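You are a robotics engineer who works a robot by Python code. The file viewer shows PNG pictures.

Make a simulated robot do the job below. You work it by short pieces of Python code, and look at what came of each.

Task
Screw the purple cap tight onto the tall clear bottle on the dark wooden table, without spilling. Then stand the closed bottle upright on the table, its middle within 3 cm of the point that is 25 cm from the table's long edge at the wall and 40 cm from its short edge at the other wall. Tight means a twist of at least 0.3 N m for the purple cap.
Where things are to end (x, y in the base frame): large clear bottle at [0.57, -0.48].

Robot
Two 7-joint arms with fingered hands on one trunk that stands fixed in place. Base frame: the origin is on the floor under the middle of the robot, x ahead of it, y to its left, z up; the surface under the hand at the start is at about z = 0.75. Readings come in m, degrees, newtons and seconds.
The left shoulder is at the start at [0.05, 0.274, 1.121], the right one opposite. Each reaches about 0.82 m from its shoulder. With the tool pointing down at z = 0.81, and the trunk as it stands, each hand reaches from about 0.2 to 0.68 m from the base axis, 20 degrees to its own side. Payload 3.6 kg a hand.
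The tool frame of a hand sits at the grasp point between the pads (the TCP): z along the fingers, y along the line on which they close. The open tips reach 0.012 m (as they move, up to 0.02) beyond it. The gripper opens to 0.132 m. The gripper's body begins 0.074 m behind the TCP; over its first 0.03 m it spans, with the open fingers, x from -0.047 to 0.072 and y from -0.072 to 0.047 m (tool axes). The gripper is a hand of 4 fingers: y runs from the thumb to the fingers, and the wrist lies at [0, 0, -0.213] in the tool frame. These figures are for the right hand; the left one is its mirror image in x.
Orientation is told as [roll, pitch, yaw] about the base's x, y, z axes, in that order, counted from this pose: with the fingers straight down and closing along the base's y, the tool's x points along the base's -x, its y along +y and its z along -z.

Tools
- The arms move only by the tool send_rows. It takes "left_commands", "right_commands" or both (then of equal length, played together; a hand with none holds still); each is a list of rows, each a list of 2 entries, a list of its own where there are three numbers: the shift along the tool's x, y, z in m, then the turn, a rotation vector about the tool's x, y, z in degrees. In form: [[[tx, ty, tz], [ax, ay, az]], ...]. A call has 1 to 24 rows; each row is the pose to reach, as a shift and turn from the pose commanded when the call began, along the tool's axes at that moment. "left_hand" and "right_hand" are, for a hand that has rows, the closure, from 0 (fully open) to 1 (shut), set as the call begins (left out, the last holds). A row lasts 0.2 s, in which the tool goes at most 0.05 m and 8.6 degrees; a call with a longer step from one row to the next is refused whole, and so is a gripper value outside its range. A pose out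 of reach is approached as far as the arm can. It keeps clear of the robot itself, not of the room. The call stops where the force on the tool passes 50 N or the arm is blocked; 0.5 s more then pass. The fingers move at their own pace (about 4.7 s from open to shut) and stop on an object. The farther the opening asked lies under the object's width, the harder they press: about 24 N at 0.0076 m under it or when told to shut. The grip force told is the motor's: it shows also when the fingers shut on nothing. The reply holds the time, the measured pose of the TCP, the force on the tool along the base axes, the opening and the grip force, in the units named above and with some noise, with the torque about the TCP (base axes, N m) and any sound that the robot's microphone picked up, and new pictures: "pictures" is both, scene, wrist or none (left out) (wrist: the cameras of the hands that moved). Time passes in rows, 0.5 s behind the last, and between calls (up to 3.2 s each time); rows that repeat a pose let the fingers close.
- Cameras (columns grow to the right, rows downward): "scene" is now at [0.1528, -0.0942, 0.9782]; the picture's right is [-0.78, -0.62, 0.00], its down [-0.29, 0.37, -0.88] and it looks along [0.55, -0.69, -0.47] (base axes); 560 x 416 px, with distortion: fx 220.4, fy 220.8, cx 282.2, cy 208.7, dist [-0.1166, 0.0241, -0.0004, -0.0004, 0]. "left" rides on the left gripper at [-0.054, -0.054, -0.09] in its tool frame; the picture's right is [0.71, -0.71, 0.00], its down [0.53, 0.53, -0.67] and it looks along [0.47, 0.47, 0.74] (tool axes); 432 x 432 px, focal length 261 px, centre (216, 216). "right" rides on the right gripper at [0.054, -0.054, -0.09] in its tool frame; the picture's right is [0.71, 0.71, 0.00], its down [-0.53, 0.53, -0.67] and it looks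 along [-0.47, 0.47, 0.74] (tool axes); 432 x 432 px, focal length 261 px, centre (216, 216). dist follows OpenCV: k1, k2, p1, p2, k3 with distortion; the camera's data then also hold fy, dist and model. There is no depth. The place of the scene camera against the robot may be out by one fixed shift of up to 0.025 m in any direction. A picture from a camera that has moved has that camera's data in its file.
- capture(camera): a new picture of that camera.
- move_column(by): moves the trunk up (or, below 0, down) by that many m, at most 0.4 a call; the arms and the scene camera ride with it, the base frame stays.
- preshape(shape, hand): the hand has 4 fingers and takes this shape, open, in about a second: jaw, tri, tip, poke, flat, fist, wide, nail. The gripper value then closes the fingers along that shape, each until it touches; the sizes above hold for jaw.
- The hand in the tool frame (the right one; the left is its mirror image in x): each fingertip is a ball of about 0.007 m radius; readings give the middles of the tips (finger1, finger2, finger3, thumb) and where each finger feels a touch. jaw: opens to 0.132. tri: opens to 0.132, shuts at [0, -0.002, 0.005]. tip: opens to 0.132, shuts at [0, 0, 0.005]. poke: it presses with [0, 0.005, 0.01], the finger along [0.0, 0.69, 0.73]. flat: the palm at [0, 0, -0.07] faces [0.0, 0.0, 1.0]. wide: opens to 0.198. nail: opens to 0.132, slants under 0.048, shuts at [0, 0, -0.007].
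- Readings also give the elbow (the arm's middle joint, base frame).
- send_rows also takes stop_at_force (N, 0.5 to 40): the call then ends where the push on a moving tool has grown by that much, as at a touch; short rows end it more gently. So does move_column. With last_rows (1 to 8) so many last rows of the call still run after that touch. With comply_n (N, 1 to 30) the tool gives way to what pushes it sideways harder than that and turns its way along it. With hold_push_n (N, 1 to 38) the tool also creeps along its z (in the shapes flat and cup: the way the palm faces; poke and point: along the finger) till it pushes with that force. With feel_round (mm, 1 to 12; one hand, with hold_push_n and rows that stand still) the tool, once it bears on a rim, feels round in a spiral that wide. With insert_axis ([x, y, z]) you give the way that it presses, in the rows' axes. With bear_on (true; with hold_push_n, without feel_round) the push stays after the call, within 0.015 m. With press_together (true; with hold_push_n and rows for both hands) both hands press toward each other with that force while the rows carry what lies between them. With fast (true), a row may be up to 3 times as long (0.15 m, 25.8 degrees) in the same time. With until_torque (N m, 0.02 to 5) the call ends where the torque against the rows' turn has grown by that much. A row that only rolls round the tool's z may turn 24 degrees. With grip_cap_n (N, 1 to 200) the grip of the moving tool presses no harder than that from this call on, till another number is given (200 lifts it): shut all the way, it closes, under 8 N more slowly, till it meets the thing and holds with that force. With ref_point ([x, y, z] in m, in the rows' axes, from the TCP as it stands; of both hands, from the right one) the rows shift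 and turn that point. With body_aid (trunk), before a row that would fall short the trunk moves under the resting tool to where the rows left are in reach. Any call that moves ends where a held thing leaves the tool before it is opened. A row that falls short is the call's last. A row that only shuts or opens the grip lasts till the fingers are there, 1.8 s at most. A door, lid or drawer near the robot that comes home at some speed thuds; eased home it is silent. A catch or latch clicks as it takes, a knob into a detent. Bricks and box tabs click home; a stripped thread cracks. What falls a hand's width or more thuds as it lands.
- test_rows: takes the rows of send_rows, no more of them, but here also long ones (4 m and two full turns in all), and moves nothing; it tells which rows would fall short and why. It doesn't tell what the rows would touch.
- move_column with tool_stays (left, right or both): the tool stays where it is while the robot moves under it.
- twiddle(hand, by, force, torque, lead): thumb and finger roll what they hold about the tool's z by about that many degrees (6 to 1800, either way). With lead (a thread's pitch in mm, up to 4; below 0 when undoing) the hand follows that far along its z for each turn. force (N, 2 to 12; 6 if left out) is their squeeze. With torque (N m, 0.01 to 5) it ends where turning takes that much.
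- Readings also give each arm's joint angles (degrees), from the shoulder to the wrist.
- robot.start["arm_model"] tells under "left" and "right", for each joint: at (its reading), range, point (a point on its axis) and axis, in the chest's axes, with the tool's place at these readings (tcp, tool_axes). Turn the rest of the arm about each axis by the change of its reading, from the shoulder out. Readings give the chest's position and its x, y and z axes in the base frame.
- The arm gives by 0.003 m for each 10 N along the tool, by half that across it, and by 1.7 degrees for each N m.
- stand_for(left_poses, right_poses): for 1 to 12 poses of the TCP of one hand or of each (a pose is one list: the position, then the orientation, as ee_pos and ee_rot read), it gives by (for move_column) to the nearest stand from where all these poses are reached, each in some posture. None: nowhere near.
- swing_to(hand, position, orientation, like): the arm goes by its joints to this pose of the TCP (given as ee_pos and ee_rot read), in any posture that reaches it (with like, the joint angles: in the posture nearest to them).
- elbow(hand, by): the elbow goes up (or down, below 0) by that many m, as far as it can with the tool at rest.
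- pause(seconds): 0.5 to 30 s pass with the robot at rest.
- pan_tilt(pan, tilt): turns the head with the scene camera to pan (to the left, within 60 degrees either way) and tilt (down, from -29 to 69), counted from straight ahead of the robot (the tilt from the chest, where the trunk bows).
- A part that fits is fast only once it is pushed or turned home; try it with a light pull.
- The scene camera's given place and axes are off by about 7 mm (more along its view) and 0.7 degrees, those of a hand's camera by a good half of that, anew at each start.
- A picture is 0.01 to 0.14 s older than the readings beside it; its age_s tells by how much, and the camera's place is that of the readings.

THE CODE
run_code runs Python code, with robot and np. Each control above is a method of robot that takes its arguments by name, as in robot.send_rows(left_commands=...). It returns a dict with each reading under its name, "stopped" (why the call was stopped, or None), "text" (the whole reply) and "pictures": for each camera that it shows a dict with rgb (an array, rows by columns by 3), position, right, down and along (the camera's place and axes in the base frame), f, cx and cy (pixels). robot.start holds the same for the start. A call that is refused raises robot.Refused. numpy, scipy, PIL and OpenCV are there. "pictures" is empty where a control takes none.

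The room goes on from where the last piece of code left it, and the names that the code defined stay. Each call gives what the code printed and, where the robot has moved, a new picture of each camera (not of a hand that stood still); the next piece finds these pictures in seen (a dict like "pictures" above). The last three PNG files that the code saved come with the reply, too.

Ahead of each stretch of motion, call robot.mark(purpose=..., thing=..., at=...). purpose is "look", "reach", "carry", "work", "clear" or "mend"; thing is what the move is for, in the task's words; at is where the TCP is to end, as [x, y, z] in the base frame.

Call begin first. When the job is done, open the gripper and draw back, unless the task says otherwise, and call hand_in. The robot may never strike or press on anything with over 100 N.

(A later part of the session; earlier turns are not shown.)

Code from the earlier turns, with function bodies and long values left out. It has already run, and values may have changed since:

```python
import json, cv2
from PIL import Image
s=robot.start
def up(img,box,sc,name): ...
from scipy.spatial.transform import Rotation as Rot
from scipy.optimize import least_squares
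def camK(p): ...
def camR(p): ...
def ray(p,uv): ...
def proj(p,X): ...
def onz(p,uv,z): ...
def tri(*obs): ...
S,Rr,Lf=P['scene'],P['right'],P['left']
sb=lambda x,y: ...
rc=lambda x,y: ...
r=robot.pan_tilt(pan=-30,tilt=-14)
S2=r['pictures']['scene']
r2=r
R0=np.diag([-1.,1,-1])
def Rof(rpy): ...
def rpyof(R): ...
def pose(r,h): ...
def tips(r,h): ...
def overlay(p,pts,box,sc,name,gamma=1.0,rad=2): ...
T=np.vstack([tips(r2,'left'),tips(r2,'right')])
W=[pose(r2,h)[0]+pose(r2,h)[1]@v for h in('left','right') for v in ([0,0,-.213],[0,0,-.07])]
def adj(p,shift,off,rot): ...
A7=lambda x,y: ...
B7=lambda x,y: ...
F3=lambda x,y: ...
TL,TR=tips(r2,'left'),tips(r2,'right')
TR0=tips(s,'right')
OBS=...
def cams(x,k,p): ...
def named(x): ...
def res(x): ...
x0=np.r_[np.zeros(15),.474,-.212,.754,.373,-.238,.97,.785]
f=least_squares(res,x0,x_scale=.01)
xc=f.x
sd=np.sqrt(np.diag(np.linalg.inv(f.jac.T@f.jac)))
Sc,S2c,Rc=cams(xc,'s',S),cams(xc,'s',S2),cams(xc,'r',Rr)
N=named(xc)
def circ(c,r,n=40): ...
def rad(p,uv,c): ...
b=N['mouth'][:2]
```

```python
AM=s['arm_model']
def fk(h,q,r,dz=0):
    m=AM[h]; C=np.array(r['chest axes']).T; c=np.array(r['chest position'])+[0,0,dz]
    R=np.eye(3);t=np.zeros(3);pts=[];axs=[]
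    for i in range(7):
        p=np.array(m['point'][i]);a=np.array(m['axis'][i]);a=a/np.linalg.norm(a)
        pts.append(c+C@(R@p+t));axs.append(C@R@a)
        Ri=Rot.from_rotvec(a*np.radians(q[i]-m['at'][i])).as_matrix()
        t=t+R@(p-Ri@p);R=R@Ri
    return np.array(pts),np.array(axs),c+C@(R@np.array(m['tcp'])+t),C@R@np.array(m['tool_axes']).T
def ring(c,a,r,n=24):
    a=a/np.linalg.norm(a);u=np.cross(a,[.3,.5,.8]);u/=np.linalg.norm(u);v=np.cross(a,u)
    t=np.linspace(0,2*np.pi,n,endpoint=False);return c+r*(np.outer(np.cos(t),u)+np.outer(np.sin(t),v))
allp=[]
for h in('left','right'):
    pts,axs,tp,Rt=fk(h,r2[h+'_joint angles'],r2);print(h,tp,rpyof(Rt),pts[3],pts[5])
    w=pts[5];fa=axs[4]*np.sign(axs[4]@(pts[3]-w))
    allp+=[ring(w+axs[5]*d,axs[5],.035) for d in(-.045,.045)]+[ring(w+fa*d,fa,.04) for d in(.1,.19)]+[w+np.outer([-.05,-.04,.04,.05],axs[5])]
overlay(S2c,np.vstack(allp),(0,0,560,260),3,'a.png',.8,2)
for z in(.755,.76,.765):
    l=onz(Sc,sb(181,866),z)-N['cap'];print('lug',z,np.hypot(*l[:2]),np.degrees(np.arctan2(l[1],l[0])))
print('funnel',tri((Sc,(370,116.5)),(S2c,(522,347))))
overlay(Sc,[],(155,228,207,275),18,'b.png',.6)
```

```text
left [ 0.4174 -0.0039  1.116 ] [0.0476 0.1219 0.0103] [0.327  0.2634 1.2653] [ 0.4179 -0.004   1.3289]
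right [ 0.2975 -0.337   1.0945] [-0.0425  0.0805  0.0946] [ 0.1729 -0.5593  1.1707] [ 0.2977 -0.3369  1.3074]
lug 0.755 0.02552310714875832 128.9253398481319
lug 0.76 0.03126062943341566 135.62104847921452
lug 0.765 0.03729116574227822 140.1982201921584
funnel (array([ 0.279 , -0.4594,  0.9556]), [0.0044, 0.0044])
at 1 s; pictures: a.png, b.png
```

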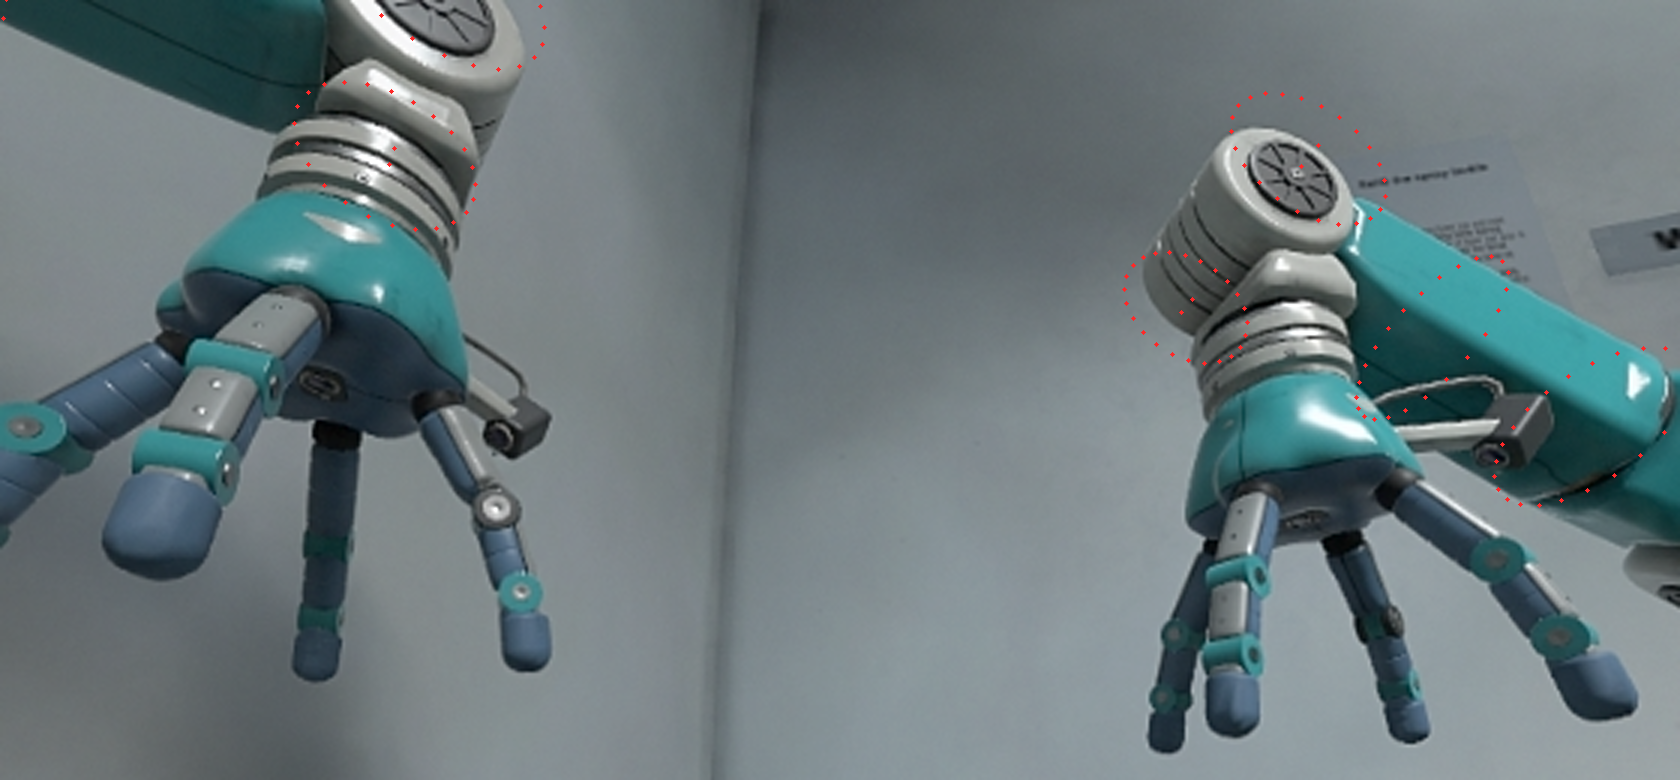

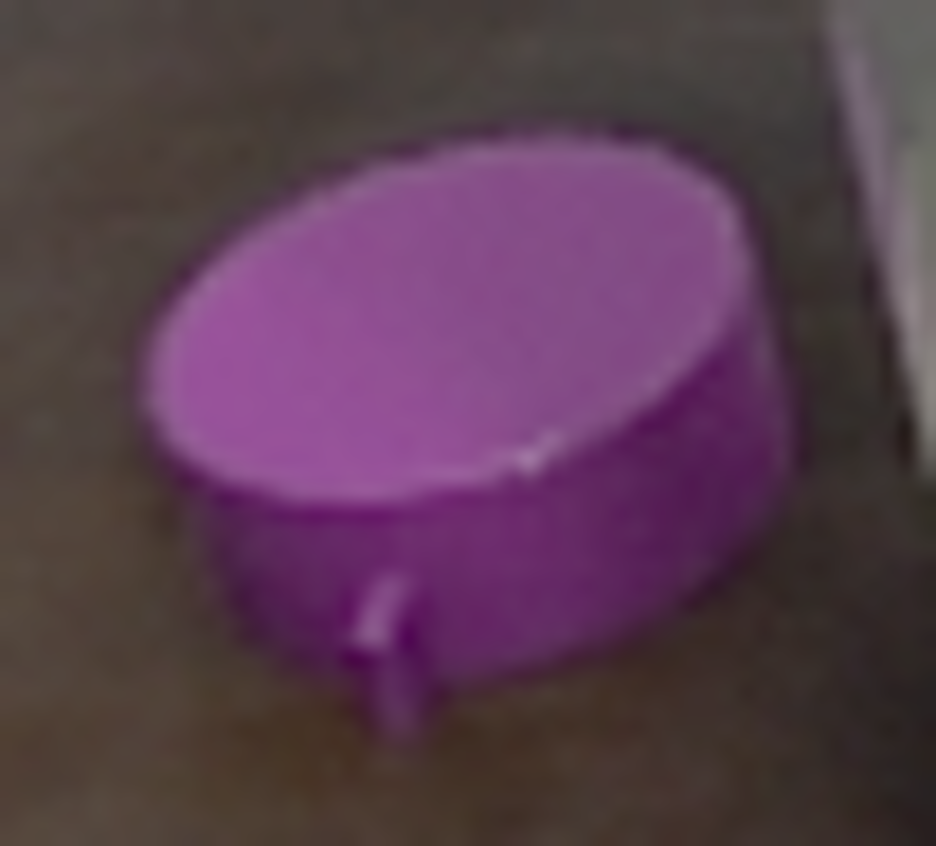

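```python
print('wall/floor',[ (onz(Lf,uv,0),onz(Lf,uv,0)[:2].sum()) for uv in[(160,22),(189,270)]],onz(Rc,(320,146),0)[:2].sum())
B=np.array([.3721,-.2384]);CAP=np.array([.4688,-.2141]);ZT=.751
def zaxis(p,uv,b):
    o,d=ray(p,uv);t=((b-o[:2])@d[:2])/(d[:2]@d[:2]);X=o+t*d;return X[2],float(np.cross(np.r_[d[:2]/np.linalg.norm(d[:2]),0],np.r_[X[:2]-b,0])[2])
for uv in[(229,305),(495,285),(228,208),(474,195),(220,92),(455,77),(290,590),(522,560)]: print(uv,np.round(zaxis(Sc,sb(*uv),B),4))
def ik(h,p,R,r,ez=None,q0=None,dz=0):
    q0=np.array(r[h+'_joint angles'] if q0 is None else q0,float)
    def f(q):
        pts,axs,tp,Rt=fk(h,q,r,dz)
        return np.r_[(tp-p)*100,Rot.from_matrix(Rt@R.T).as_rotvec()*20,(q-q0)*1e-4,0 if ez is None else (pts[3,2]-ez)*10]
    o=least_squares(f,q0);return o.x,o.cost
def segd(a,b,X):
    t=np.clip((X-a)@(b-a)/((b-a)@(b-a)),0,1);return np.linalg.norm(X-(a+np.outer(t,b-a)),axis=1).min()
for ez in(1.0,1.05,1.1,1.15,1.2,1.22):
    q,c=ik('right',np.r_[CAP,.767],Rof([0,0,73]),r2,ez);pts,axs,_,_=fk('right',q,r2)
    print(ez,q.round(0),pts[3],'bottle',round(segd(pts[3],pts[5],circ(np.r_[B,.973],.024))-.04,3),'funnel',round(segd(pts[3],pts[5],circ([.279,-.46,.956],.055))-.05,3))
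def sideR(az):
    z=np.array([np.cos(np.radians(az)),np.sin(np.radians(az)),0]);upv=np.array([0,0,1.]);l=np.cross(upv,z)
    x=(-l+upv)/2**.5; y=np.cross(z,x)
    if (-(x+y))@l<.5: x=(-l-upv)/2**.5; y=np.cross(z,x)
    return np.c_[x,y,z]
for az in(-65,-80):
  RL=sideR(az);print(az,rpyof(RL),RL@[-.054,-.054,-.09])
  for back in(.15,0):
    for ez in(.9,1.0,1.1):
        q,c=ik('left',np.r_[B,.875]-back*RL[:,2],RL,r2,ez);pts=fk('left',q,r2)[0]
        print(back,ez,q.round(0),pts[3],pts[3,:2].sum().round(3),round(c,4))
```

```text
wall/floor [(array([0.5401, 0.1679, 0.    ]), np.float64(0.7079437664100927)), (array([-0.5429,  1.2488,  0.    ]), np.float64(0.7059296002589167))] 0.7044762243168656
(229, 305) [0.9316 0.028 ]
(495, 285) [ 0.9308 -0.0276]
(228, 208) [0.9508 0.0249]
(474, 195) [ 0.9499 -0.0248]
(220, 92) [0.9727 0.0228]
(455, 77) [ 0.9732 -0.023 ]
(290, 590) [0.865  0.0268]
(522, 560) [ 0.8644 -0.0281]
1.0 [  59.   47.  -61.   97.   71.  -88. -105.] [ 0.2949 -0.4445  1.    ] bottle 0.0 funnel -0.008
1.05 [  70.   50.  -77.   97.   79.  -77. -102.] [ 0.3098 -0.4455  1.05  ] bottle 0.009 funnel 0.036
1.1 [  82.   51.  -94.   97.   88.  -66. -100.] [ 0.323  -0.4333  1.1   ] bottle 0.016 funnel 0.078
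1.15 [  95.   49. -112.   97.   98.  -53. -101.] [ 0.3344 -0.4058  1.15  ] bottle 0.022 funnel 0.12
1.2 [ 123.   -7. -187.   95.   66.   38.  -22.] [ 0.3083 -0.1165  1.2   ] bottle 0.03 funnel 0.207
1.22 [ 124.    2. -178.   95.   51.   30.  -14.] [ 0.32   -0.1514  1.22  ] bottle 0.031 funnel 0.206
-65 [-90.  45.  25.] [0.0312 0.1138 0.    ]
0.15 0.9 [  48.   29.  -88.  123. -227.   39.  136.] [0.2694 0.3744 0.9   ] 0.644 0.0003
0.15 1.0 [  73.   25. -110.  122. -231.   61.  161.] [0.3424 0.3205 1.    ] 0.663 0.0003
0.15 1.1 [  98.   10. -130.  121. -224.   84.  183.] [0.3573 0.2089 1.1   ] 0.566 0.0004
0 0.9 [ 55.   6. -80.  92. -42. -30. -42.] [0.2856 0.2429 0.9   ] 0.529 0.0001
0 1.0 [  78.    5. -101.   92. -223.   48.  168.] [0.3375 0.2098 1.    ] 0.547 0.0003
0 1.1 [ 102.   -5. -122.   91.  -33.  -66.   14.] [0.3287 0.1305 1.1   ] 0.459 0.0002
-80 [-90.  45.  10.] [0.0596 0.1019 0.    ]
0.15 0.9 [  44.   34.  -73.  113. -238.    4.  152.] [0.2554 0.4023 0.8999] 0.658 0.0004
0.15 1.0 [ 69.  35. -99. 113. -78. -30.   6.] [0.3277 0.3794 1.    ] 0.707 0.0001
0.15 1.1 [  93.   25. -126.  112.  -70.  -58.   18.] [0.3642 0.2924 1.1   ] 0.657 0.0002
0 0.9 [ 54.   8. -74.  86. -54.  -5. -31.] [0.2873 0.2556 0.9   ] 0.543 0.0001
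0 1.0 [ 77.   9. -98.  86. -70. -29.  11.] [0.3419 0.2322 1.    ] 0.574 0.0001
0 1.1 [ 100.   -0. -124.   86.  -56.  -55.   30.] [0.3395 0.1532 1.1   ] 0.493 0.0002
at 1 s; pictures: none, as the robot has not moved
```

```python
def track(h,q,poses,r):
    q=np.array(q,float);out=[]
    for p,R in poses:
        for it in range(8):
            pts,axs,tp,Rt=fk(h,q,r)
            J=np.vstack([np.cross(axs,tp-pts).T,axs.T])
            e=np.r_[p-tp,Rot.from_matrix(R@Rt.T).as_rotvec()]
            q=q+np.degrees(J.T@np.linalg.solve(J@J.T+1e-4*np.eye(6),e))*.7
        out.append(q.copy())
    return out
pS=np.array([.48,-.211,1.045]);RG=Rof([0,0,73])
for ez in(1.27,1.31,1.34):
    q,c=ik('right',pS,RG,r2,ez,q0=[110,55,-80,100,110,-85,-100]);pts=fk('right',q,r2)[0]
    qa=np.array(r2['right_joint angles'])
    path=np.array([fk('right',qa+(q-qa)*t,r2)[2] for t in np.linspace(0,1,6)])
    qs=track('right',q,[(pS+(np.r_[CAP,.767]-pS)*t,RG) for t in np.linspace(0,1,15)],r2)
    p2=fk('right',qs[-1],r2)[0]
    print(ez,q.round(0),pts[3],'\n',path,'\n bottom',qs[-1].round(0),p2[3],round(segd(p2[3],p2[5],circ(np.r_[B,.973],.024))-.04,3))
```

```text
1.27 [ 117.   60.  -97.   93.  119.  -85. -111.] [ 0.2818 -0.4215  1.27  ] 
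 [[ 0.2975 -0.337   1.0945]
 [ 0.3327 -0.2985  1.0867]
 [ 0.367  -0.2615  1.0764]
 [ 0.4014 -0.231   1.0633]
 [ 0.4383 -0.2125  1.0506]
 [ 0.48   -0.211   1.045 ]] 
 bottom [  93.   49. -110.   97.   96.  -55. -101.] [ 0.3328 -0.4111  1.1425] 0.021
1.31 [ 129.   57. -115.   93.  129.  -76. -117.] [ 0.2657 -0.3984  1.31  ] 
 [[ 0.2975 -0.337   1.0945]
 [ 0.3291 -0.2873  1.0838]
 [ 0.359  -0.2418  1.0709]
 [ 0.3909 -0.2085  1.0552]
 [ 0.4303 -0.1962  1.0421]
 [ 0.48   -0.211   1.045 ]] 
 bottom [ 104.   44. -127.   97.  108.  -42. -104.] [ 0.3408 -0.3718  1.1861] 0.025
1.34 [ 138.   52. -130.   92.  139.  -69. -124.] [ 0.2522 -0.3695  1.34  ] 
 [[ 0.2975 -0.337   1.0945]
 [ 0.3244 -0.2761  1.0806]
 [ 0.3482 -0.2221  1.0649]
 [ 0.377  -0.1863  1.0455]
 [ 0.4201 -0.1802  1.0314]
 [ 0.48   -0.211   1.045 ]] 
 bottom [ 112.   36. -140.   96.  123.  -32. -112.] [ 0.3437 -0.329   1.2142] 0.028
at 1 s; pictures: none, as the robot has not moved
```

```python
def brief(r,hs=('left','right')):
    print('t',r['time'],'stopped',r['stopped'],'chest',r['chest position'])
    for h in hs:
        print(h,r[h+'_ee_pos'],r[h+'_ee_rot'],'F',r[h+'_contact_force'],'M',r[h+'_moment'],'open',r[h+'_opening'],'grip',r[h+'_grasp_force'],'\n   q',r[h+'_joint angles'],'elbow',r[h+'_elbow'])
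robot.mark(purpose="reach",thing="purple cap",at=[CAP[0],CAP[1],.767])
robot.pan_tilt(pan=-30,tilt=22)
r=robot.swing_to(hand='right',position=list(pS),orientation=[0,0,73],like=[129,57,-115,93,129,-76,-117])
print(r['text']); r3=r
```

```text
time: 6.6
left_ee_pos: [0.4193, -0.0042, 1.1154]
left_ee_rot: [0.1, 0.1, -0.1]
left_contact_force: [0.2, 0.2, -0.2]
left_moment: [0.0, 0.04, 0.02]
left_opening: 0.1317
left_grasp_force: 0.0
left_shape: jaw
left_fingertips: [[-0.073, 0.0, 0.0046], [0.0003, 0.0733, 0.0058], [0.0727, -0.0002, 0.0055], [0.0007, -0.0729, 0.0046]]
left_joint angles: [118.3, 29.1, -71.8, 76.9, -64.0, 100.3, -13.4]
left_elbow: [0.3271, 0.2669, 1.2665]
right_ee_pos: [0.4791, -0.2107, 1.044]
right_ee_rot: [0.1, 0.1, 73.2]
right_contact_force: [-0.3, -0.2, -0.6]
right_moment: [-0.03, 0.02, 0.01]
right_opening: 0.1321
right_grasp_force: 0.1
right_shape: jaw
right_fingertips: [[0.0722, -0.0007, 0.0051], [0.0001, 0.0722, 0.0056], [-0.0724, -0.0002, 0.0052], [-0.0009, -0.0728, 0.0047]]
right_joint angles: [125.0, 58.3, -108.9, 92.9, 125.3, -79.2, -115.0]
right_elbow: [0.2721, -0.412, 1.2995]
trunk travel left (down, up): [-0.37, 0.306]
chest position: [0.0115, -0.0001, 1.0921]
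chest axes: [[0.9986, 0.0, -0.0527], [0.0, 1.0, 0.0], [0.0527, 0.0, 0.9986]]
head pan, tilt: [-30.1, 22.0]
at 7 s; pictures: scene, right
```

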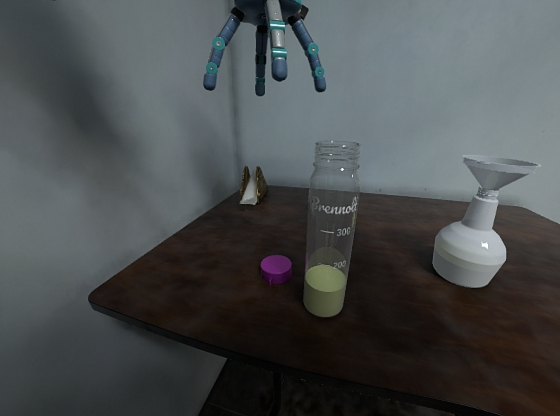

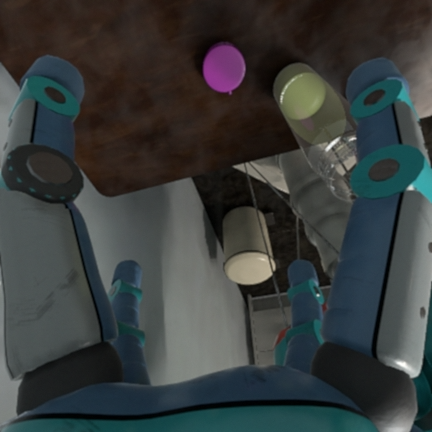

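```python
S3,R3=seen['scene'],seen['right']
def model(B,CAP,zc=.77):
    return np.vstack([circ(np.r_[CAP,zc],.0268),circ(np.r_[CAP,ZT],.0268),circ(np.r_[B,.7992],.0275),circ(np.r_[B,.973],.0229),circ(np.r_[B,ZT],.026)])
M=model(B,CAP)
overlay(cams(xc,'r',R3),M,(190,30,380,210),7,'a.png',.7)
overlay(cams(xc,'s',S3),M,(245,130,385,325),7,'b.png',.7)
overlay(cams(xc,'s',S3),tips(r3,'right'),(190,30,340,110),8,'c.png',.7)
```

```text
at 7 s; pictures: a.png, b.png, c.png
```

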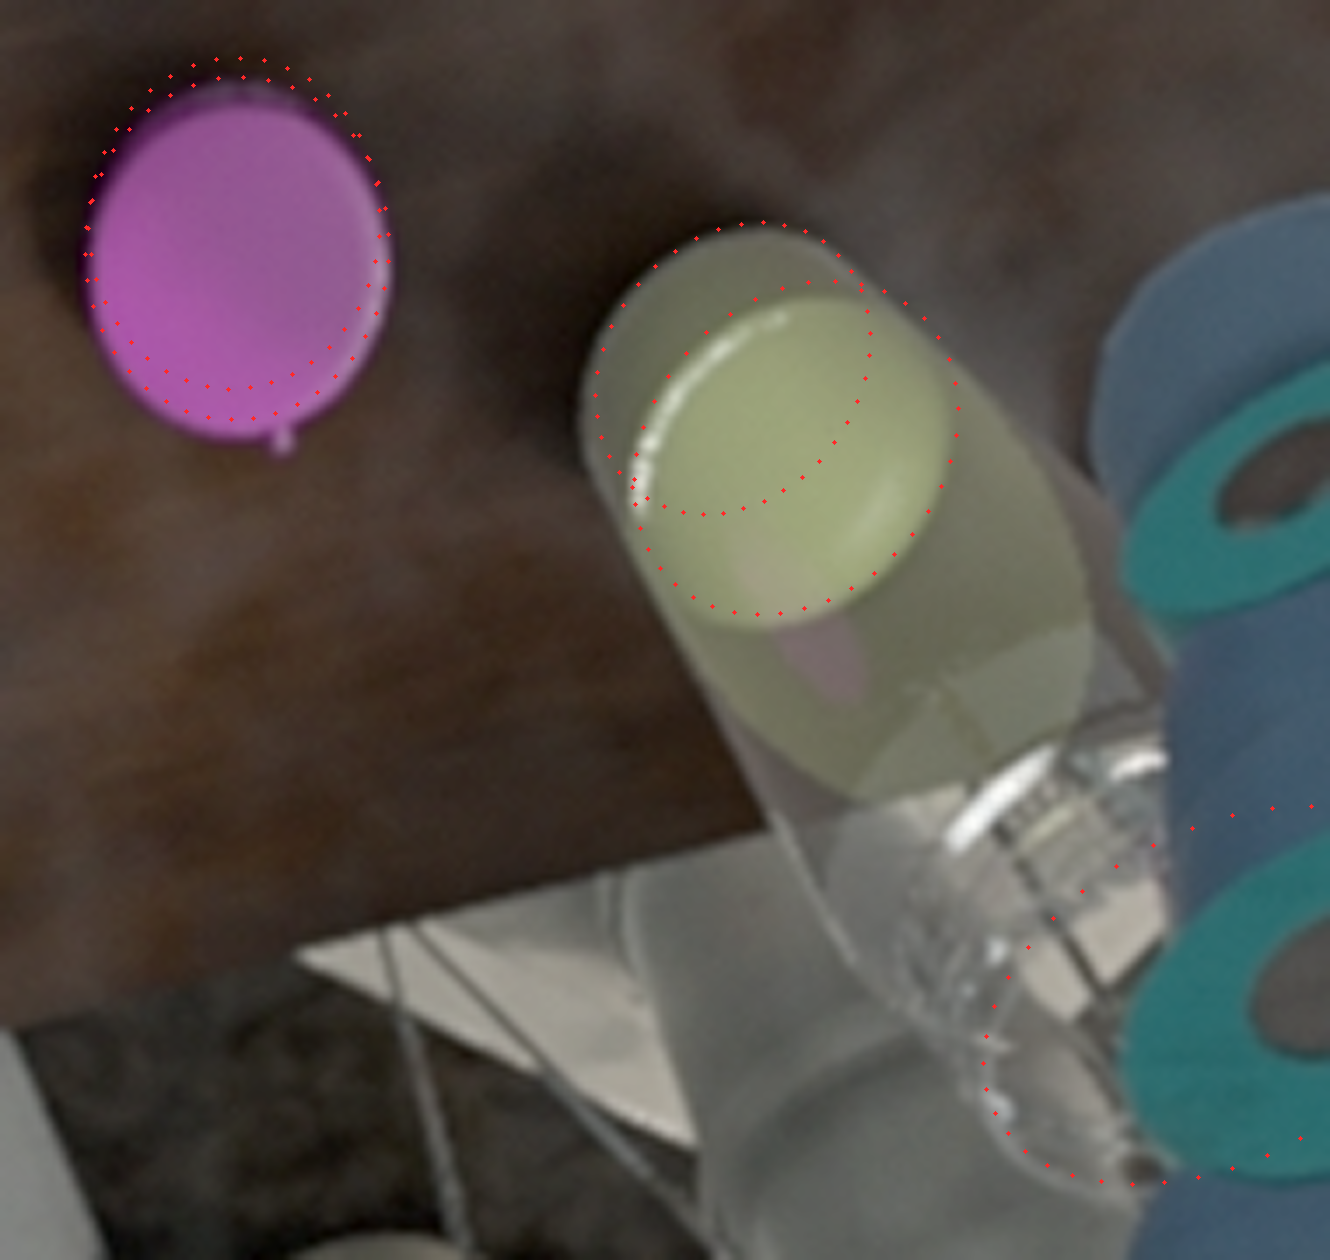

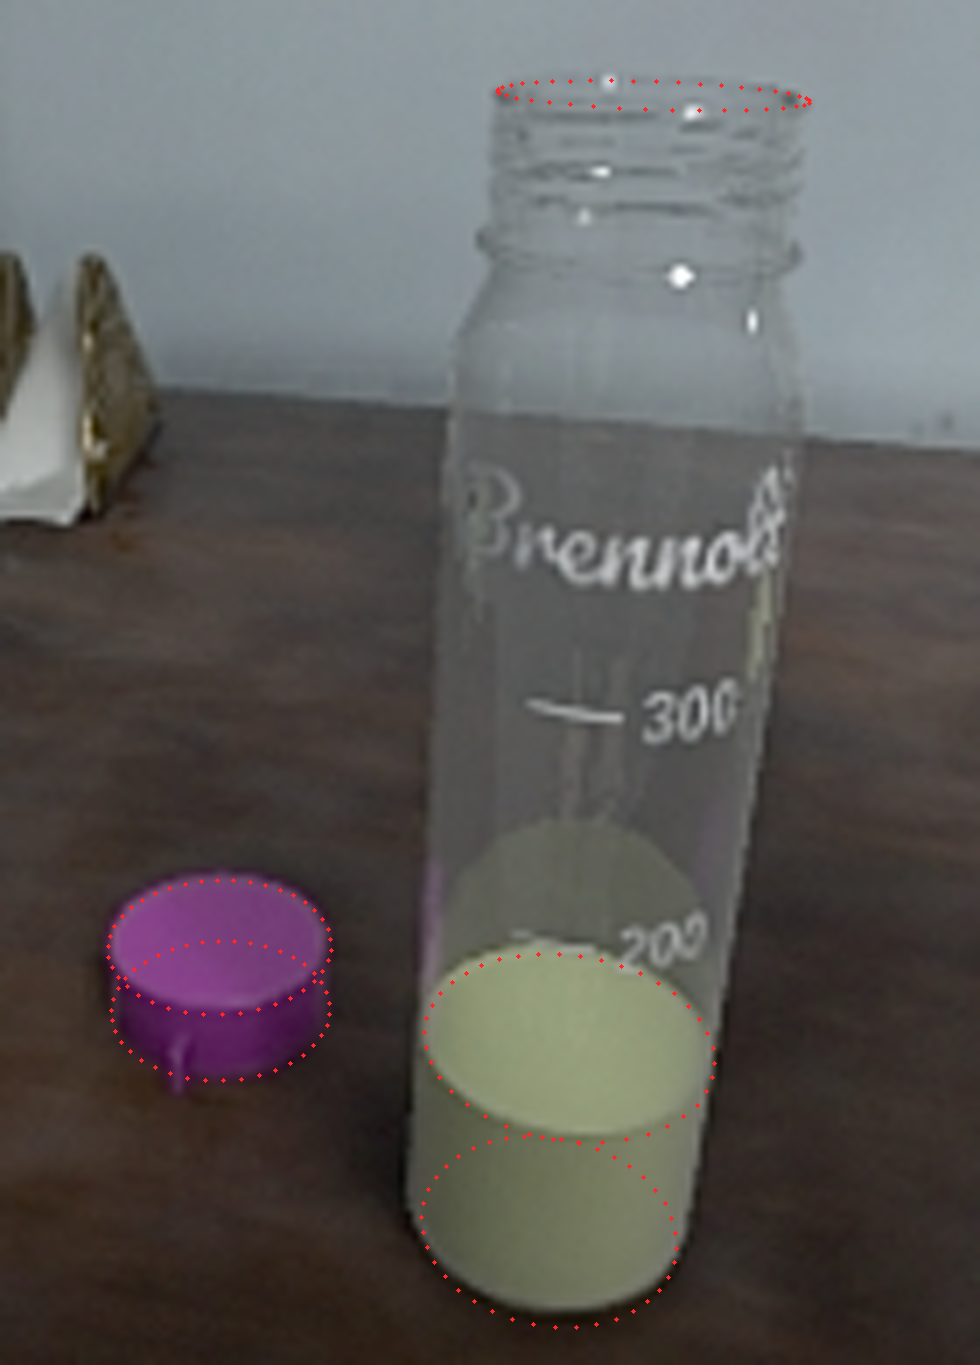

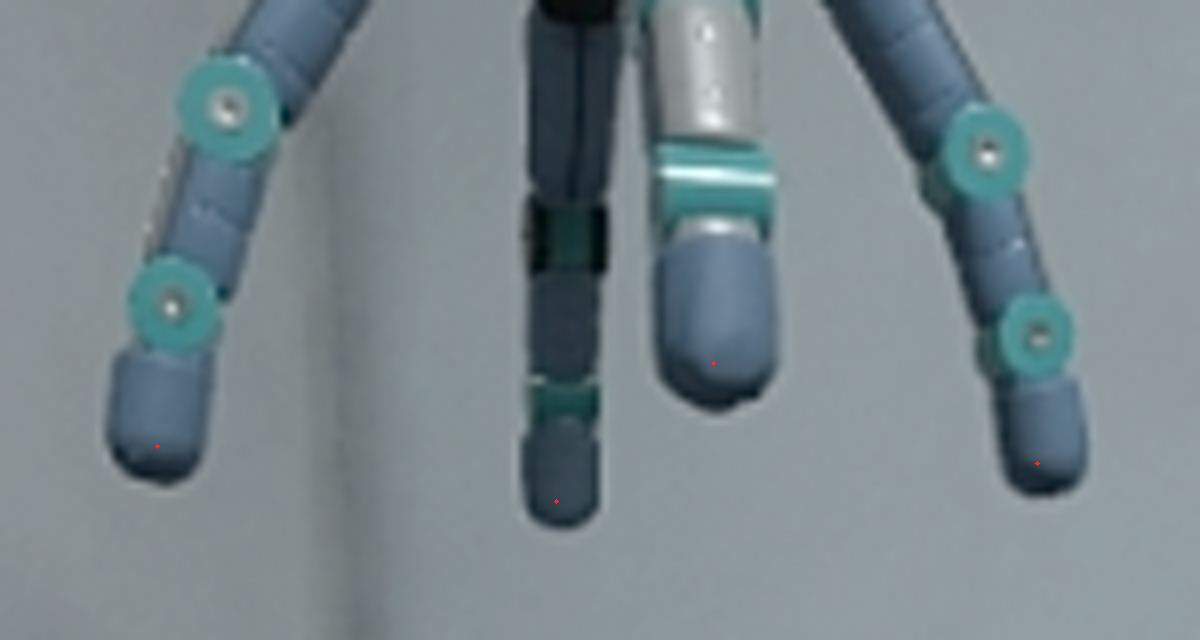

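```python
def cr(x0,y0,sc): return lambda x,y:(x0+x/sc-.5,y0+y/sc-.5)
a,b_,c_=cr(190,30,7),cr(245,130,7),cr(190,30,8)
T3=tips(r3,'right')
# perspective-correct centre: shift the model centre by the observed outline offset
def shifted(k,p,X,dx,dy,sc): return tuple(proj(cams(xc,k,p),X)[0]+np.array([dx,dy])/sc)
OBS+=[('r',R3,'cap',shifted('r',R3,np.r_[CAP,.77],2,23,7),.5),('r',R3,'liq',shifted('r',R3,np.r_[B,.7992],-6,15,7),.5),
 ('s',S3,'cap',shifted('s',S3,np.r_[CAP,.77],-3,-6,7),.5),('s',S3,'liq',shifted('s',S3,np.r_[B,.7992],-3,-5,7),.5),('s',S3,'mouth',shifted('s',S3,np.r_[B,.973],-3,-1,7),.5),
 ('s',S3,T3[2],c_(157,438),.5),('s',S3,T3[3],c_(561,492),.5),('s',S3,T3[1],c_(716,355),.5),('s',S3,T3[0],c_(1044,455),.5)]
print(proj(S3,T3))
f=least_squares(res,xc,x_scale=.01);xc=f.x
print(xc,np.sqrt(np.diag(np.linalg.inv(f.jac.T@f.jac))),f.fun.round(1),sep='\n')
N=named(xc);print(N);B=N['mouth'][:2].copy();CAP=N['cap'][:2].copy()
l=tri((cams(xc,'r',R3),a(283,443)),(cams(xc,'s',S3),b_(177,1062)))[0]-N['cap'];print('lug',l,np.degrees(np.arctan2(l[1],l[0])))
for zt in(.751,.754,.757):
    print(zt,np.linalg.norm(onz(cams(xc,'s',S),sb(210,877),zt)[:2]-CAP),np.linalg.norm(onz(cams(xc,'r',Rr),rc(205,382),zt)[:2]-CAP),np.linalg.norm(onz(cams(xc,'s',S3),b_(220,1075),zt)[:2]-CAP))
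print('cap r',rad(cams(xc,'r',R3),a(87,275),N['cap']),rad(cams(xc,'r',R3),a(392,268),N['cap']))
```

```text
[[317.9406  86.6495]
 [280.09    74.5507]
 [213.2547  83.9644]
 [260.1424  91.0304]]
[ 0.0153 -0.0145  0.0035 -0.0023  0.0016 -0.0053  0.0058  0.0076 -0.0005
 -0.0007 -0.0019  0.0021  0.0026 -0.0092  0.0024  0.4663 -0.2122  0.77
  0.3711 -0.2373  0.9726  0.799 ]
[0.0017 0.0022 0.0015 0.0025 0.0016 0.0007 0.0027 0.0027 0.0013 0.0007
 0.0007 0.0008 0.0027 0.0026 0.0032 0.0008 0.0006 0.0013 0.0005 0.0005
 0.0005 0.0012]
[ 0.4  0.   0.1  0.5 -0.6 -0.7 -1.3  0.6  1.1 -0.8  1.3 -0.5 -0.8 -0.1
  0.1 -1.7 -0.7 -0.2  0.  -0.6  0.4  0.6 -0.4  0.1 -0.3 -0.9  0.9  0.8
  0.1 -0.4  0.5  0.5  0.2 -0.6 -0.1  0.3 -0.8  1.  -0.  -0.6 -0.4 -0.4
  0.4  1.2  0.2  0.2  0.7 -0.1  0.7  0.2 -0.7  0.1 -0.1  0.8 -1.3  0.1
  1.3 -1.2  0.3 -0.6  0.4 -0.8  0.7  0.9 -0.1 -0.2 -0.6  0.7  0.5 -1.8
  0.5]
{'cap': array([ 0.4663, -0.2122,  0.77  ]), 'mouth': array([ 0.3711, -0.2373,  0.9726]), 'liq': array([ 0.3711, -0.2373,  0.799 ])}
lug [-0.023   0.0227 -0.0102] 135.46025856873192
0.751 0.02682685391779831 0.026748953046962502 0.02554040839570024
0.754 0.03052390569634597 0.02854120979462012 0.028969406848376407
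0.757 0.03424204602081056 0.030333861848167307 0.03239841008192794
cap r 0.026921282751603687 0.02727915339526574
at 7 s; pictures: none, as the robot has not moved
```

```python
from scipy.spatial.transform import Slerp
CMD={'left':pose(r3,'left'),'right':(pS.copy(),RG.copy())}
def torows(h,poses):
    p0,Rm=CMD[h]
    return [[list(map(float,Rm.T@(p-p0))),list(map(float,Rot.from_matrix(Rm.T@R).as_rotvec(degrees=True)))] for p,R in poses]
def ease(n):
    t=np.arange(1,n+1)/n; return .5*t+.5*(3*t**2-2*t**3)
def line(h,p,R,n):
    p0,Rm=CMD[h]; rv=Rot.from_matrix(R@Rm.T).as_rotvec()
    return [(p0+(np.array(p)-p0)*u,Rot.from_rotvec(rv*u).as_matrix()@Rm) for u in ease(n)]
def go(left=None,right=None,test=False,**kw):
    A={}
    if left is not None:A['left_commands']=torows('left',left)
    if right is not None:A['right_commands']=torows('right',right)
    if test: return robot.test_rows(**A)
    r=robot.send_rows(**A,**kw)
    for h,ps in(('left',left),('right',right)):
        if ps is not None: CMD[h]=pose(r,h) if r['stopped'] else (np.array(ps[-1][0]),ps[-1][1])
    return r
ps=line('right',[CAP[0]+.005,CAP[1]+.0015,.82],RG,10)
print(go(right=ps,test=True)['text'])
r=go(right=ps,right_hand=.41);brief(r,['right']);print(r['right_fingertips']);r4=r
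```

```text
every row is in reach
right fingertips at the last pose, as now bent (base frame): [[0.45, -0.28, 0.815], [0.402, -0.19, 0.815], [0.492, -0.142, 0.815], [0.541, -0.232, 0.815]]
t 9.1 stopped None chest [0.0117, -0.0002, 1.0916]
right [0.4719, -0.2118, 0.8199] [0.1, 0.1, 73.2] F [0.4, -0.8, 0.1] M [0.0, -0.01, 0.05] open 0.0773 grip 0.1 
   q [105.9, 49.8, -118.6, 99.7, 107.7, -52.2, -104.6] elbow [0.3255, -0.3967, 1.2052]
[[0.0441, 0.0, 0.0054], [0.0003, 0.0449, 0.0051], [-0.0455, 0.0005, 0.0044], [0.0001, -0.0463, 0.005]]
at 9 s; pictures: scene, right
```

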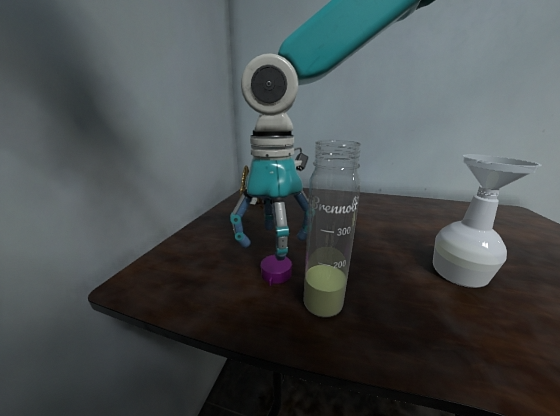

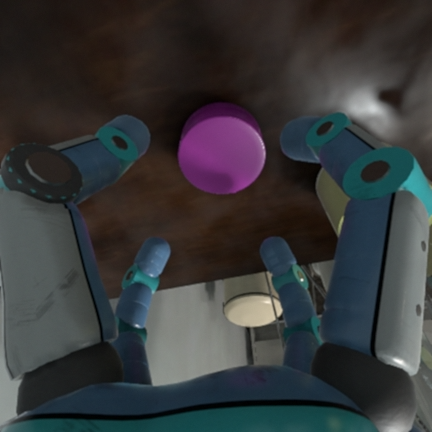

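```python
S4,R4=seen['scene'],seen['right'];ZT=.7515
M=np.vstack([circ(np.r_[CAP,.77],.027),circ(np.r_[CAP,ZT],.027),tips(r4,'right')])
overlay(cams(xc,'r',R4),M,(100,90,340,280),5,'a.png',.7)
overlay(cams(xc,'s',S4),M,(220,140,370,325),7,'b.png',.7)
qs=track('right',r4['right_joint angles'],[(np.r_[CAP,z],RG) for z in(.8,.78,.766)],r4);p2=fk('right',qs[-1],r4)[0]
print(p2[3],segd(p2[3],p2[5],circ(np.r_[B,.973],.024))-.04)
```

```text
[ 0.3391 -0.3864  1.1718] 0.0227010393930323
at 9 s; pictures: a.png, b.png
```

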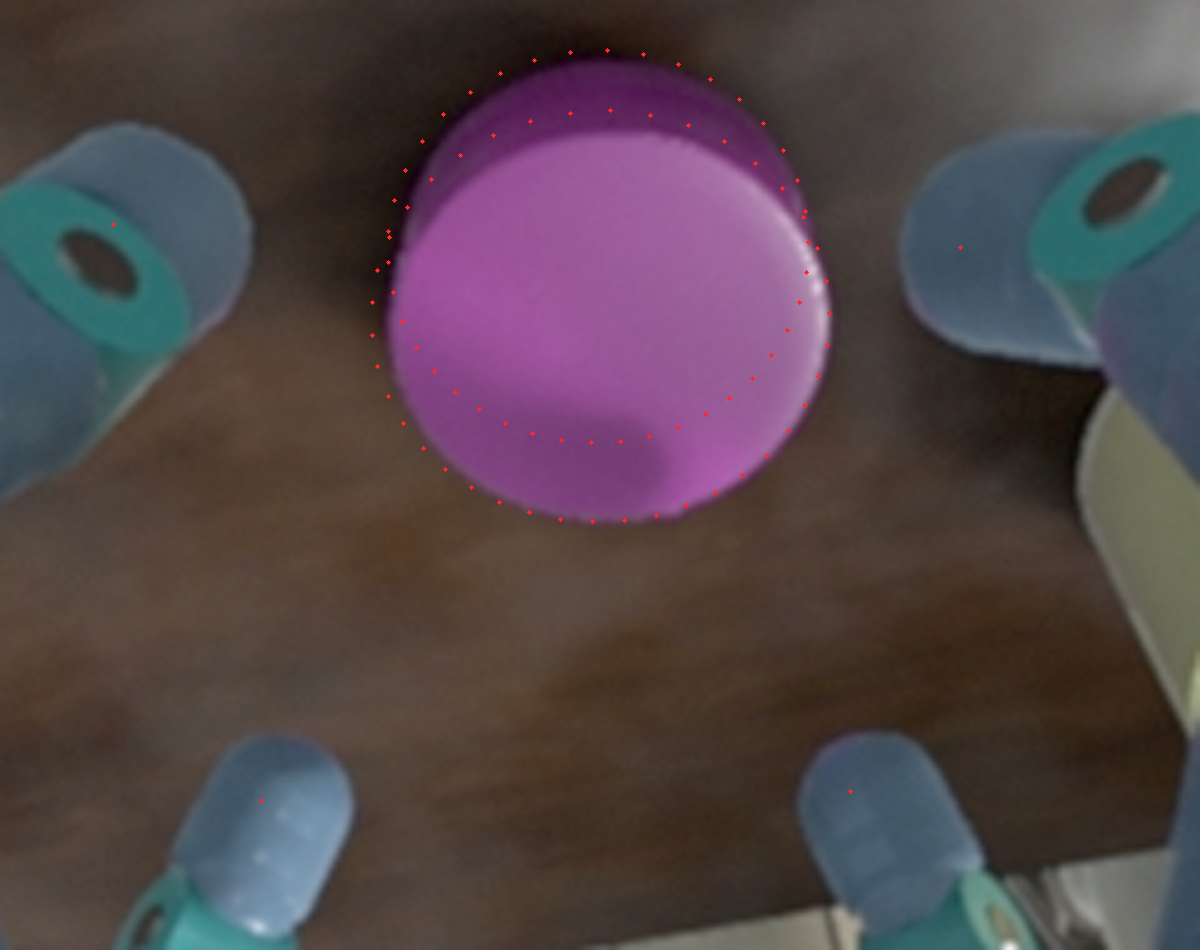

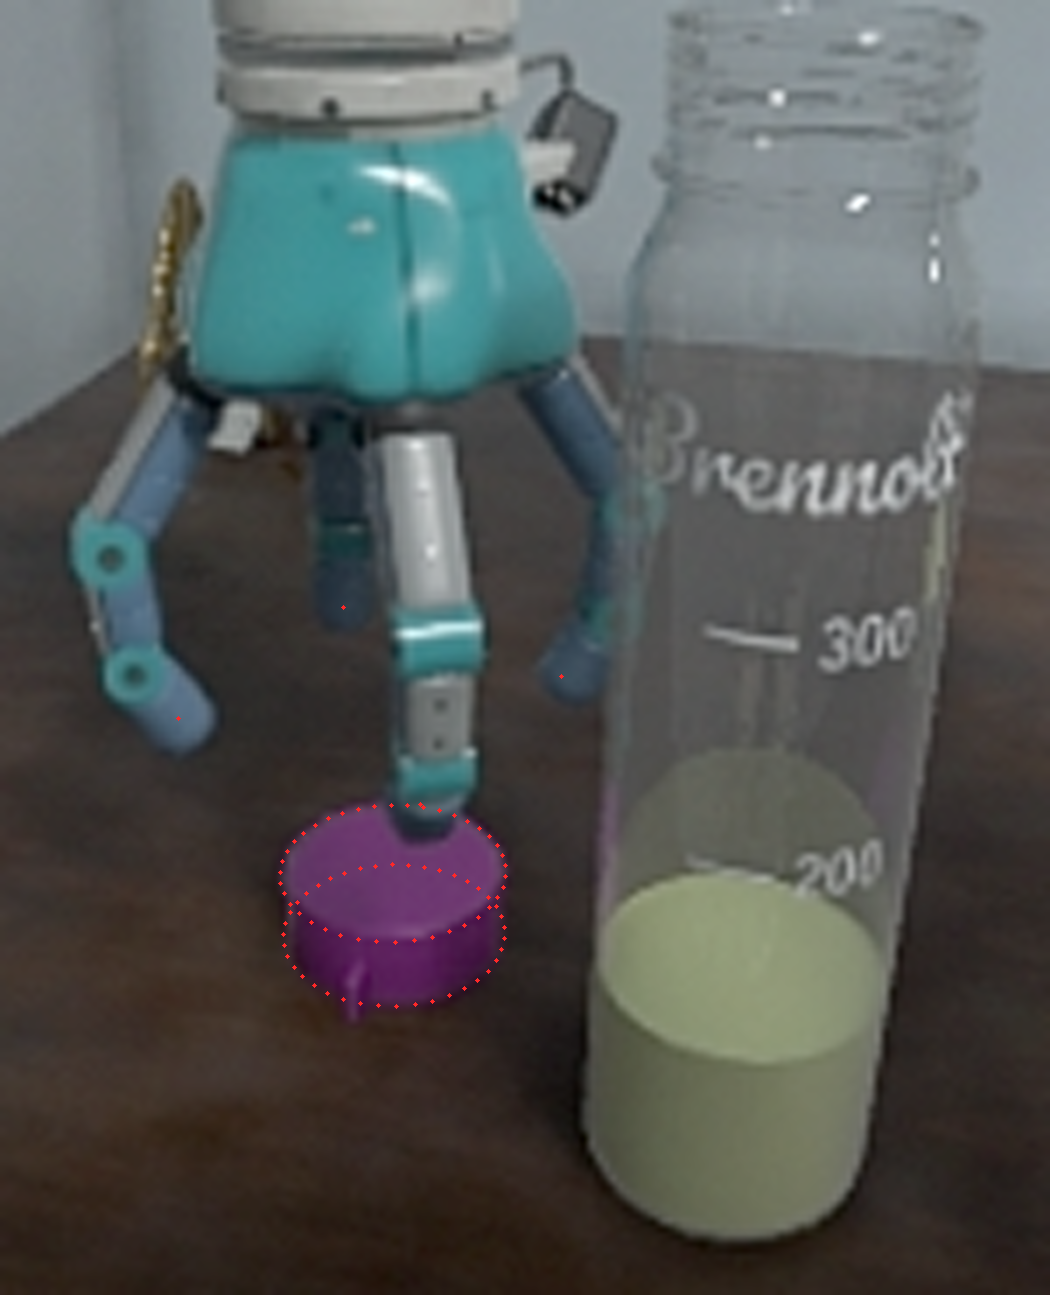

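```python
CAP=np.array([.4652,-.2116])
r=go(right=line('right',[CAP[0],CAP[1],.7668],RG,5),stop_at_force=5);brief(r,['right'])
if not r['stopped']:
    r=go(right=[CMD['right']],right_hand=1.0);print(r['text'])
r5=r
```

```text
t 11.6 stopped None chest [0.0117, -0.0001, 1.0916]
right [0.4645, -0.2104, 0.7664] [0.1, 0.1, 73.2] F [0.1, -0.4, -0.8] M [0.03, 0.01, 0.01] open 0.0773 grip 0.0 
   q [99.9, 46.4, -119.8, 97.9, 102.1, -47.6, -101.2] elbow [0.3379, -0.3854, 1.1728]
time: 13.4
left_ee_pos: [0.4194, -0.0042, 1.1154]
left_ee_rot: [0.1, 0.1, -0.1]
left_contact_force: [0.9, -0.5, -0.1]
left_mean force: [0.16, -0.07, 0.05]
left_moment: [0.0, 0.0, 0.0]
left_opening: 0.1317
left_grasp_force: 0.1
left_shape: jaw
left_fingertips: [[-0.073, 0.0, 0.0046], [0.0003, 0.0733, 0.0058], [0.0727, -0.0002, 0.0055], [0.0007, -0.0729, 0.0046]]
left_joint angles: [118.4, 29.1, -71.8, 76.8, -64.0, 100.3, -13.4]
left_elbow: [0.3258, 0.2631, 1.2675]
right_ee_pos: [0.4646, -0.2106, 0.7668]
right_ee_rot: [0.1, 0.0, 73.2]
right_contact_force: [0.7, 0.3, -0.9]
right_mean force: [0.09, 0.05, 0.09]
right_moment: [-0.01, 0.02, 0.0]
right_opening: 0.0459
right_grasp_force: 23.7
right_shape: jaw
right_fingertips: [[0.0304, -0.0002, 0.0055], [-0.0001, 0.0299, 0.0049], [-0.029, 0.0001, 0.0048], [0.0002, -0.0287, 0.0054]]
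right_touch: [[0.0264, 0.0017, 0.0049], [0.0, 0.0257, 0.005], [-0.0264, -0.001, 0.0049], [0.0002, -0.025, 0.0048]]
right_joint angles: [100.0, 46.4, -119.8, 97.9, 102.0, -47.6, -101.2]
right_elbow: [0.3359, -0.3888, 1.173]
right joints allow a turn about the tool's z of: [290.0, -70.0]
trunk travel left (down, up): [-0.37, 0.306]
chest position: [0.0117, -0.0001, 1.0916]
chest axes: [[0.9986, 0.0, -0.0531], [0.0, 1.0, 0.0], [0.0531, 0.0, 0.9986]]
head pan, tilt: [-30.1, 22.0]
at 13 s; pictures: scene, right
```

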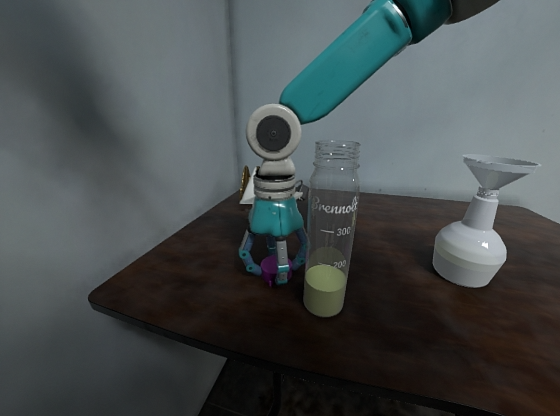

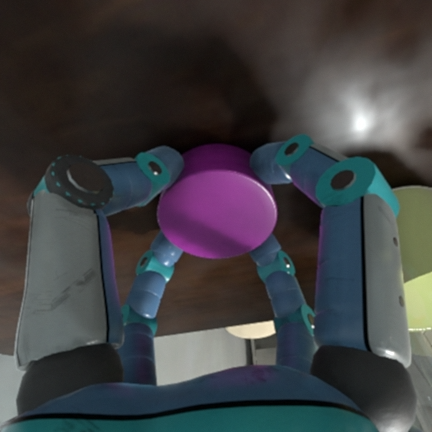

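```python
from scipy.spatial.distance import cdist
from math import comb
def bez(Pt,u):
    Pt=np.array(Pt,float);n=len(Pt)-1;return sum(comb(n,i)*u**i*(1-u)**(n-i)*Pt[i] for i in range(n+1))
def handcloud(h,p,R,rt):
    o=[]
    for d in([1,0],[0,1],[-1,0],[0,-1]):
        for rr,z in[(.035,-.078),(.05,-.06),(.064,-.042),((.064+rt)/2+.006,-.012),(rt,.005)]: o.append([d[0]*rr,d[1]*rr,z,.011])
    sx=1 if h=='right' else -1
    o+=[[0,0,-.10,.048],[0,0,-.15,.036],[0,0,-.213,.05],[.06*sx,-.06,-.10,.02]]
    o=np.array(o);return p+o[:,:3]@R.T,o[:,3]
def gap(a,b): return (cdist(a[0],b[0])-a[1][:,None]-b[1][None]).min()
def botgap(c,B):
    dr=np.linalg.norm(c[0][:,:2]-B,axis=1)-.028;dz=c[0][:,2]-.973
    return (np.where(dz<0,dr,np.hypot(np.maximum(dr,0),dz))-c[1]).min()
def check(L,Rt,r,rl=.073,rr=.03):
    ql=track('left',r['left_joint angles'],L,r);qr=track('right',r['right_joint angles'],Rt,r)
    for i in range(len(L)):
        cl,cr_=handcloud('left',*L[i],rl),handcloud('right',*Rt[i],rr);el=fk('left',ql[i],r)[0][3];er=fk('right',qr[i],r)[0][3]
        print(i,L[i][0].round(3),Rt[i][0].round(3),'wall %.3f hands %.3f Lb %.3f Rb %.3f'%(el[:2].sum(),gap(cl,cr_),botgap(cl,B),botgap(cr_,B)),ql[i].round(0).astype(int),qr[i].round(0).astype(int))
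AZ=-72;RL=sideR(AZ);ZG=.878
pL0,RL0=pose(r5,'left');CMD['left']=(pL0,RL0)
pre=np.r_[B,ZG+.004]-.04*RL[:,2]
w0=pL0-.213*RL0[:,2];w1=pre-.213*RL[:,2]
rv=Rot.from_matrix(RL@RL0.T).as_rotvec()
n=24;Lp=[];Rp=[]
sm=lambda t:(lambda t:3*t*t-2*t**3)(np.clip(t,0,1))
pR0=CMD['right'][0];YS=125
for i,u in enumerate(ease(n)):
    w=bez([w0,[.46,-.035,1.2],[.42,-.035,1.0],w1],u);Rm=Rot.from_rotvec(rv*u**2).as_matrix()@RL0
    Lp.append((w+.213*Rm[:,2],Rm))
    v=1-(1-u)**1.7
    p=bez([pR0,pR0+[.012,.003,.12],[.485,-.212,1.06],[.475,-.215,1.09],[B[0]+.02,B[1],1.04],[B[0],B[1],1.015]],v)
    Rp.append((p,Rof([0,0,73+(YS-73)*sm((v-.5)/.5)])))
check(Lp,Rp,r5);print(go(Lp,Rp,test=True)['text'])
```

```text
0 [ 0.422 -0.006  1.106] [ 0.467 -0.211  0.791] wall 0.591 hands 0.109 Lb 0.177 Rb 0.018 [118  28 -72  77 -65  99 -14] [ 102   48 -119   99  104  -50 -102]
1 [ 0.425 -0.01   1.095] [ 0.47  -0.211  0.821] wall 0.592 hands 0.086 Lb 0.168 Rb 0.020 [117  28 -73  77 -66  98 -14] [ 105   50 -118  100  107  -53 -104]
2 [ 0.427 -0.014  1.082] [ 0.472 -0.211  0.855] wall 0.594 hands 0.071 Lb 0.158 Rb 0.021 [115  27 -73  77 -66  97 -13] [ 108   52 -116  101  110  -56 -105]
3 [ 0.429 -0.019  1.066] [ 0.474 -0.211  0.892] wall 0.597 hands 0.067 Lb 0.146 Rb 0.023 [114  27 -74  78 -67  95 -13] [ 112   54 -114  101  113  -60 -107]
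4 [ 0.431 -0.025  1.049] [ 0.475 -0.211  0.928] wall 0.599 hands 0.063 Lb 0.133 Rb 0.023 [112  26 -75  79 -68  92 -12] [ 115   56 -113  100  116  -65 -109]
5 [ 0.431 -0.033  1.03 ] [ 0.474 -0.212  0.962] wall 0.602 hands 0.055 Lb 0.119 Rb 0.027 [111  25 -75  79 -69  89 -10] [ 118   58 -111  100  118  -69 -110]
6 [ 0.43  -0.042  1.01 ] [ 0.472 -0.214  0.991] wall 0.606 hands 0.046 Lb 0.105 Rb 0.036 [109  25 -76  80 -71  86  -9] [ 121   59 -110   99  121  -72 -111]
7 [ 0.428 -0.053  0.989] [ 0.467 -0.215  1.015] wall 0.609 hands 0.040 Lb 0.091 Rb 0.048 [106  24 -76  82 -72  82  -6] [ 123   60 -110   99  122  -75 -112]
8 [ 0.424 -0.065  0.967] [ 0.46  -0.218  1.032] wall 0.613 hands 0.028 Lb 0.078 Rb 0.055 [104  23 -77  83 -74  78  -4] [ 125   61 -109   99  123  -77 -112]
9 [ 0.42  -0.079  0.945] [ 0.451 -0.22   1.043] wall 0.616 hands 0.037 Lb 0.066 Rb 0.060 [101  22 -77  84 -76  73  -1] [ 126   63 -108  101  124  -78 -114]
10 [ 0.414 -0.094  0.925] [ 0.441 -0.223  1.048] wall 0.619 hands 0.048 Lb 0.053 Rb 0.061 [ 98  21 -78  86 -78  68   2] [ 126   65 -107  103  124  -79 -119]
11 [ 0.408 -0.11   0.906] [ 0.43  -0.226  1.049] wall 0.621 hands 0.062 Lb 0.041 Rb 0.060 [ 95  21 -79  87 -81  62   6] [ 126   67 -106  106  123  -80 -126]
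12 [ 0.401 -0.127  0.889] [ 0.419 -0.228  1.047] wall 0.623 hands 0.068 Lb 0.029 Rb 0.058 [ 92  20 -79  88 -84  56  10] [ 126   68 -105  109  122  -80 -132]
13 [ 0.394 -0.143  0.875] [ 0.409 -0.231  1.043] wall 0.624 hands 0.075 Lb 0.018 Rb 0.054 [ 89  19 -80  90 -88  49  14] [ 125   70 -104  111  121  -80 -138]
14 [ 0.387 -0.159  0.864] [ 0.399 -0.233  1.038] wall 0.624 hands 0.082 Lb 0.010 Rb 0.049 [ 86  19 -81  91 -94  42  20] [ 125   71 -103  114  121  -79 -143]
15 [ 0.381 -0.174  0.857] [ 0.391 -0.235  1.033] wall 0.623 hands 0.086 Lb 0.005 Rb 0.044 [  83   18  -81   92 -101   36   27] [ 124   72 -103  116  120  -79 -146]
16 [ 0.376 -0.187  0.853] [ 0.385 -0.236  1.028] wall 0.621 hands 0.084 Lb 0.002 Rb 0.039 [  78   17  -81   94 -110   31   35] [ 124   73 -103  118  119  -79 -149]
17 [ 0.371 -0.197  0.852] [ 0.38  -0.236  1.024] wall 0.616 hands 0.081 Lb 0.001 Rb 0.035 [  72   16  -78   95 -121   28   43] [ 123   74 -102  120  119  -78 -150]
18 [ 0.367 -0.204  0.854] [ 0.377 -0.237  1.021] wall 0.603 hands 0.078 Lb 0.000 Rb 0.032 [  65   15  -74   96 -132   26   49] [ 123   74 -102  121  118  -78 -151]
19 [ 0.364 -0.208  0.859] [ 0.374 -0.237  1.019] wall 0.582 hands 0.073 Lb 0.001 Rb 0.030 [  57   13  -70   97 -141   25   51] [ 123   74 -102  121  118  -77 -151]
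20 [ 0.362 -0.209  0.864] [ 0.373 -0.237  1.017] wall 0.556 hands 0.068 Lb 0.004 Rb 0.028 [  50   11  -67   98 -147   23   53] [ 123   74 -102  122  118  -77 -151]
21 [ 0.361 -0.207  0.87 ] [ 0.372 -0.237  1.016] wall 0.528 hands 0.066 Lb 0.009 Rb 0.027 [  43    9  -64   99 -153   21   53] [ 123   74 -103  122  118  -77 -151]
22 [ 0.36  -0.204  0.877] [ 0.371 -0.237  1.015] wall 0.500 hands 0.063 Lb 0.016 Rb 0.026 [  37    7  -61   99 -156   19   53] [ 123   75 -103  122  118  -77 -151]
23 [ 0.359 -0.199  0.882] [ 0.371 -0.237  1.015] wall 0.475 hands 0.062 Lb 0.023 Rb 0.026 [  33    6  -59  100 -159   16   53] [ 123   75 -103  122  118  -77 -151]
every row is in reach
left fingertips at the last pose, as now bent (base frame): [[0.409, -0.188, 0.832], [0.311, -0.22, 0.832], [0.311, -0.22, 0.935], [0.409, -0.188, 0.935]]
right fingertips at the last pose, as now bent (base frame): [[0.388, -0.262, 1.01], [0.346, -0.255, 1.01], [0.354, -0.214, 1.01], [0.394, -0.221, 1.01]]
at 13 s; pictures: scene
```

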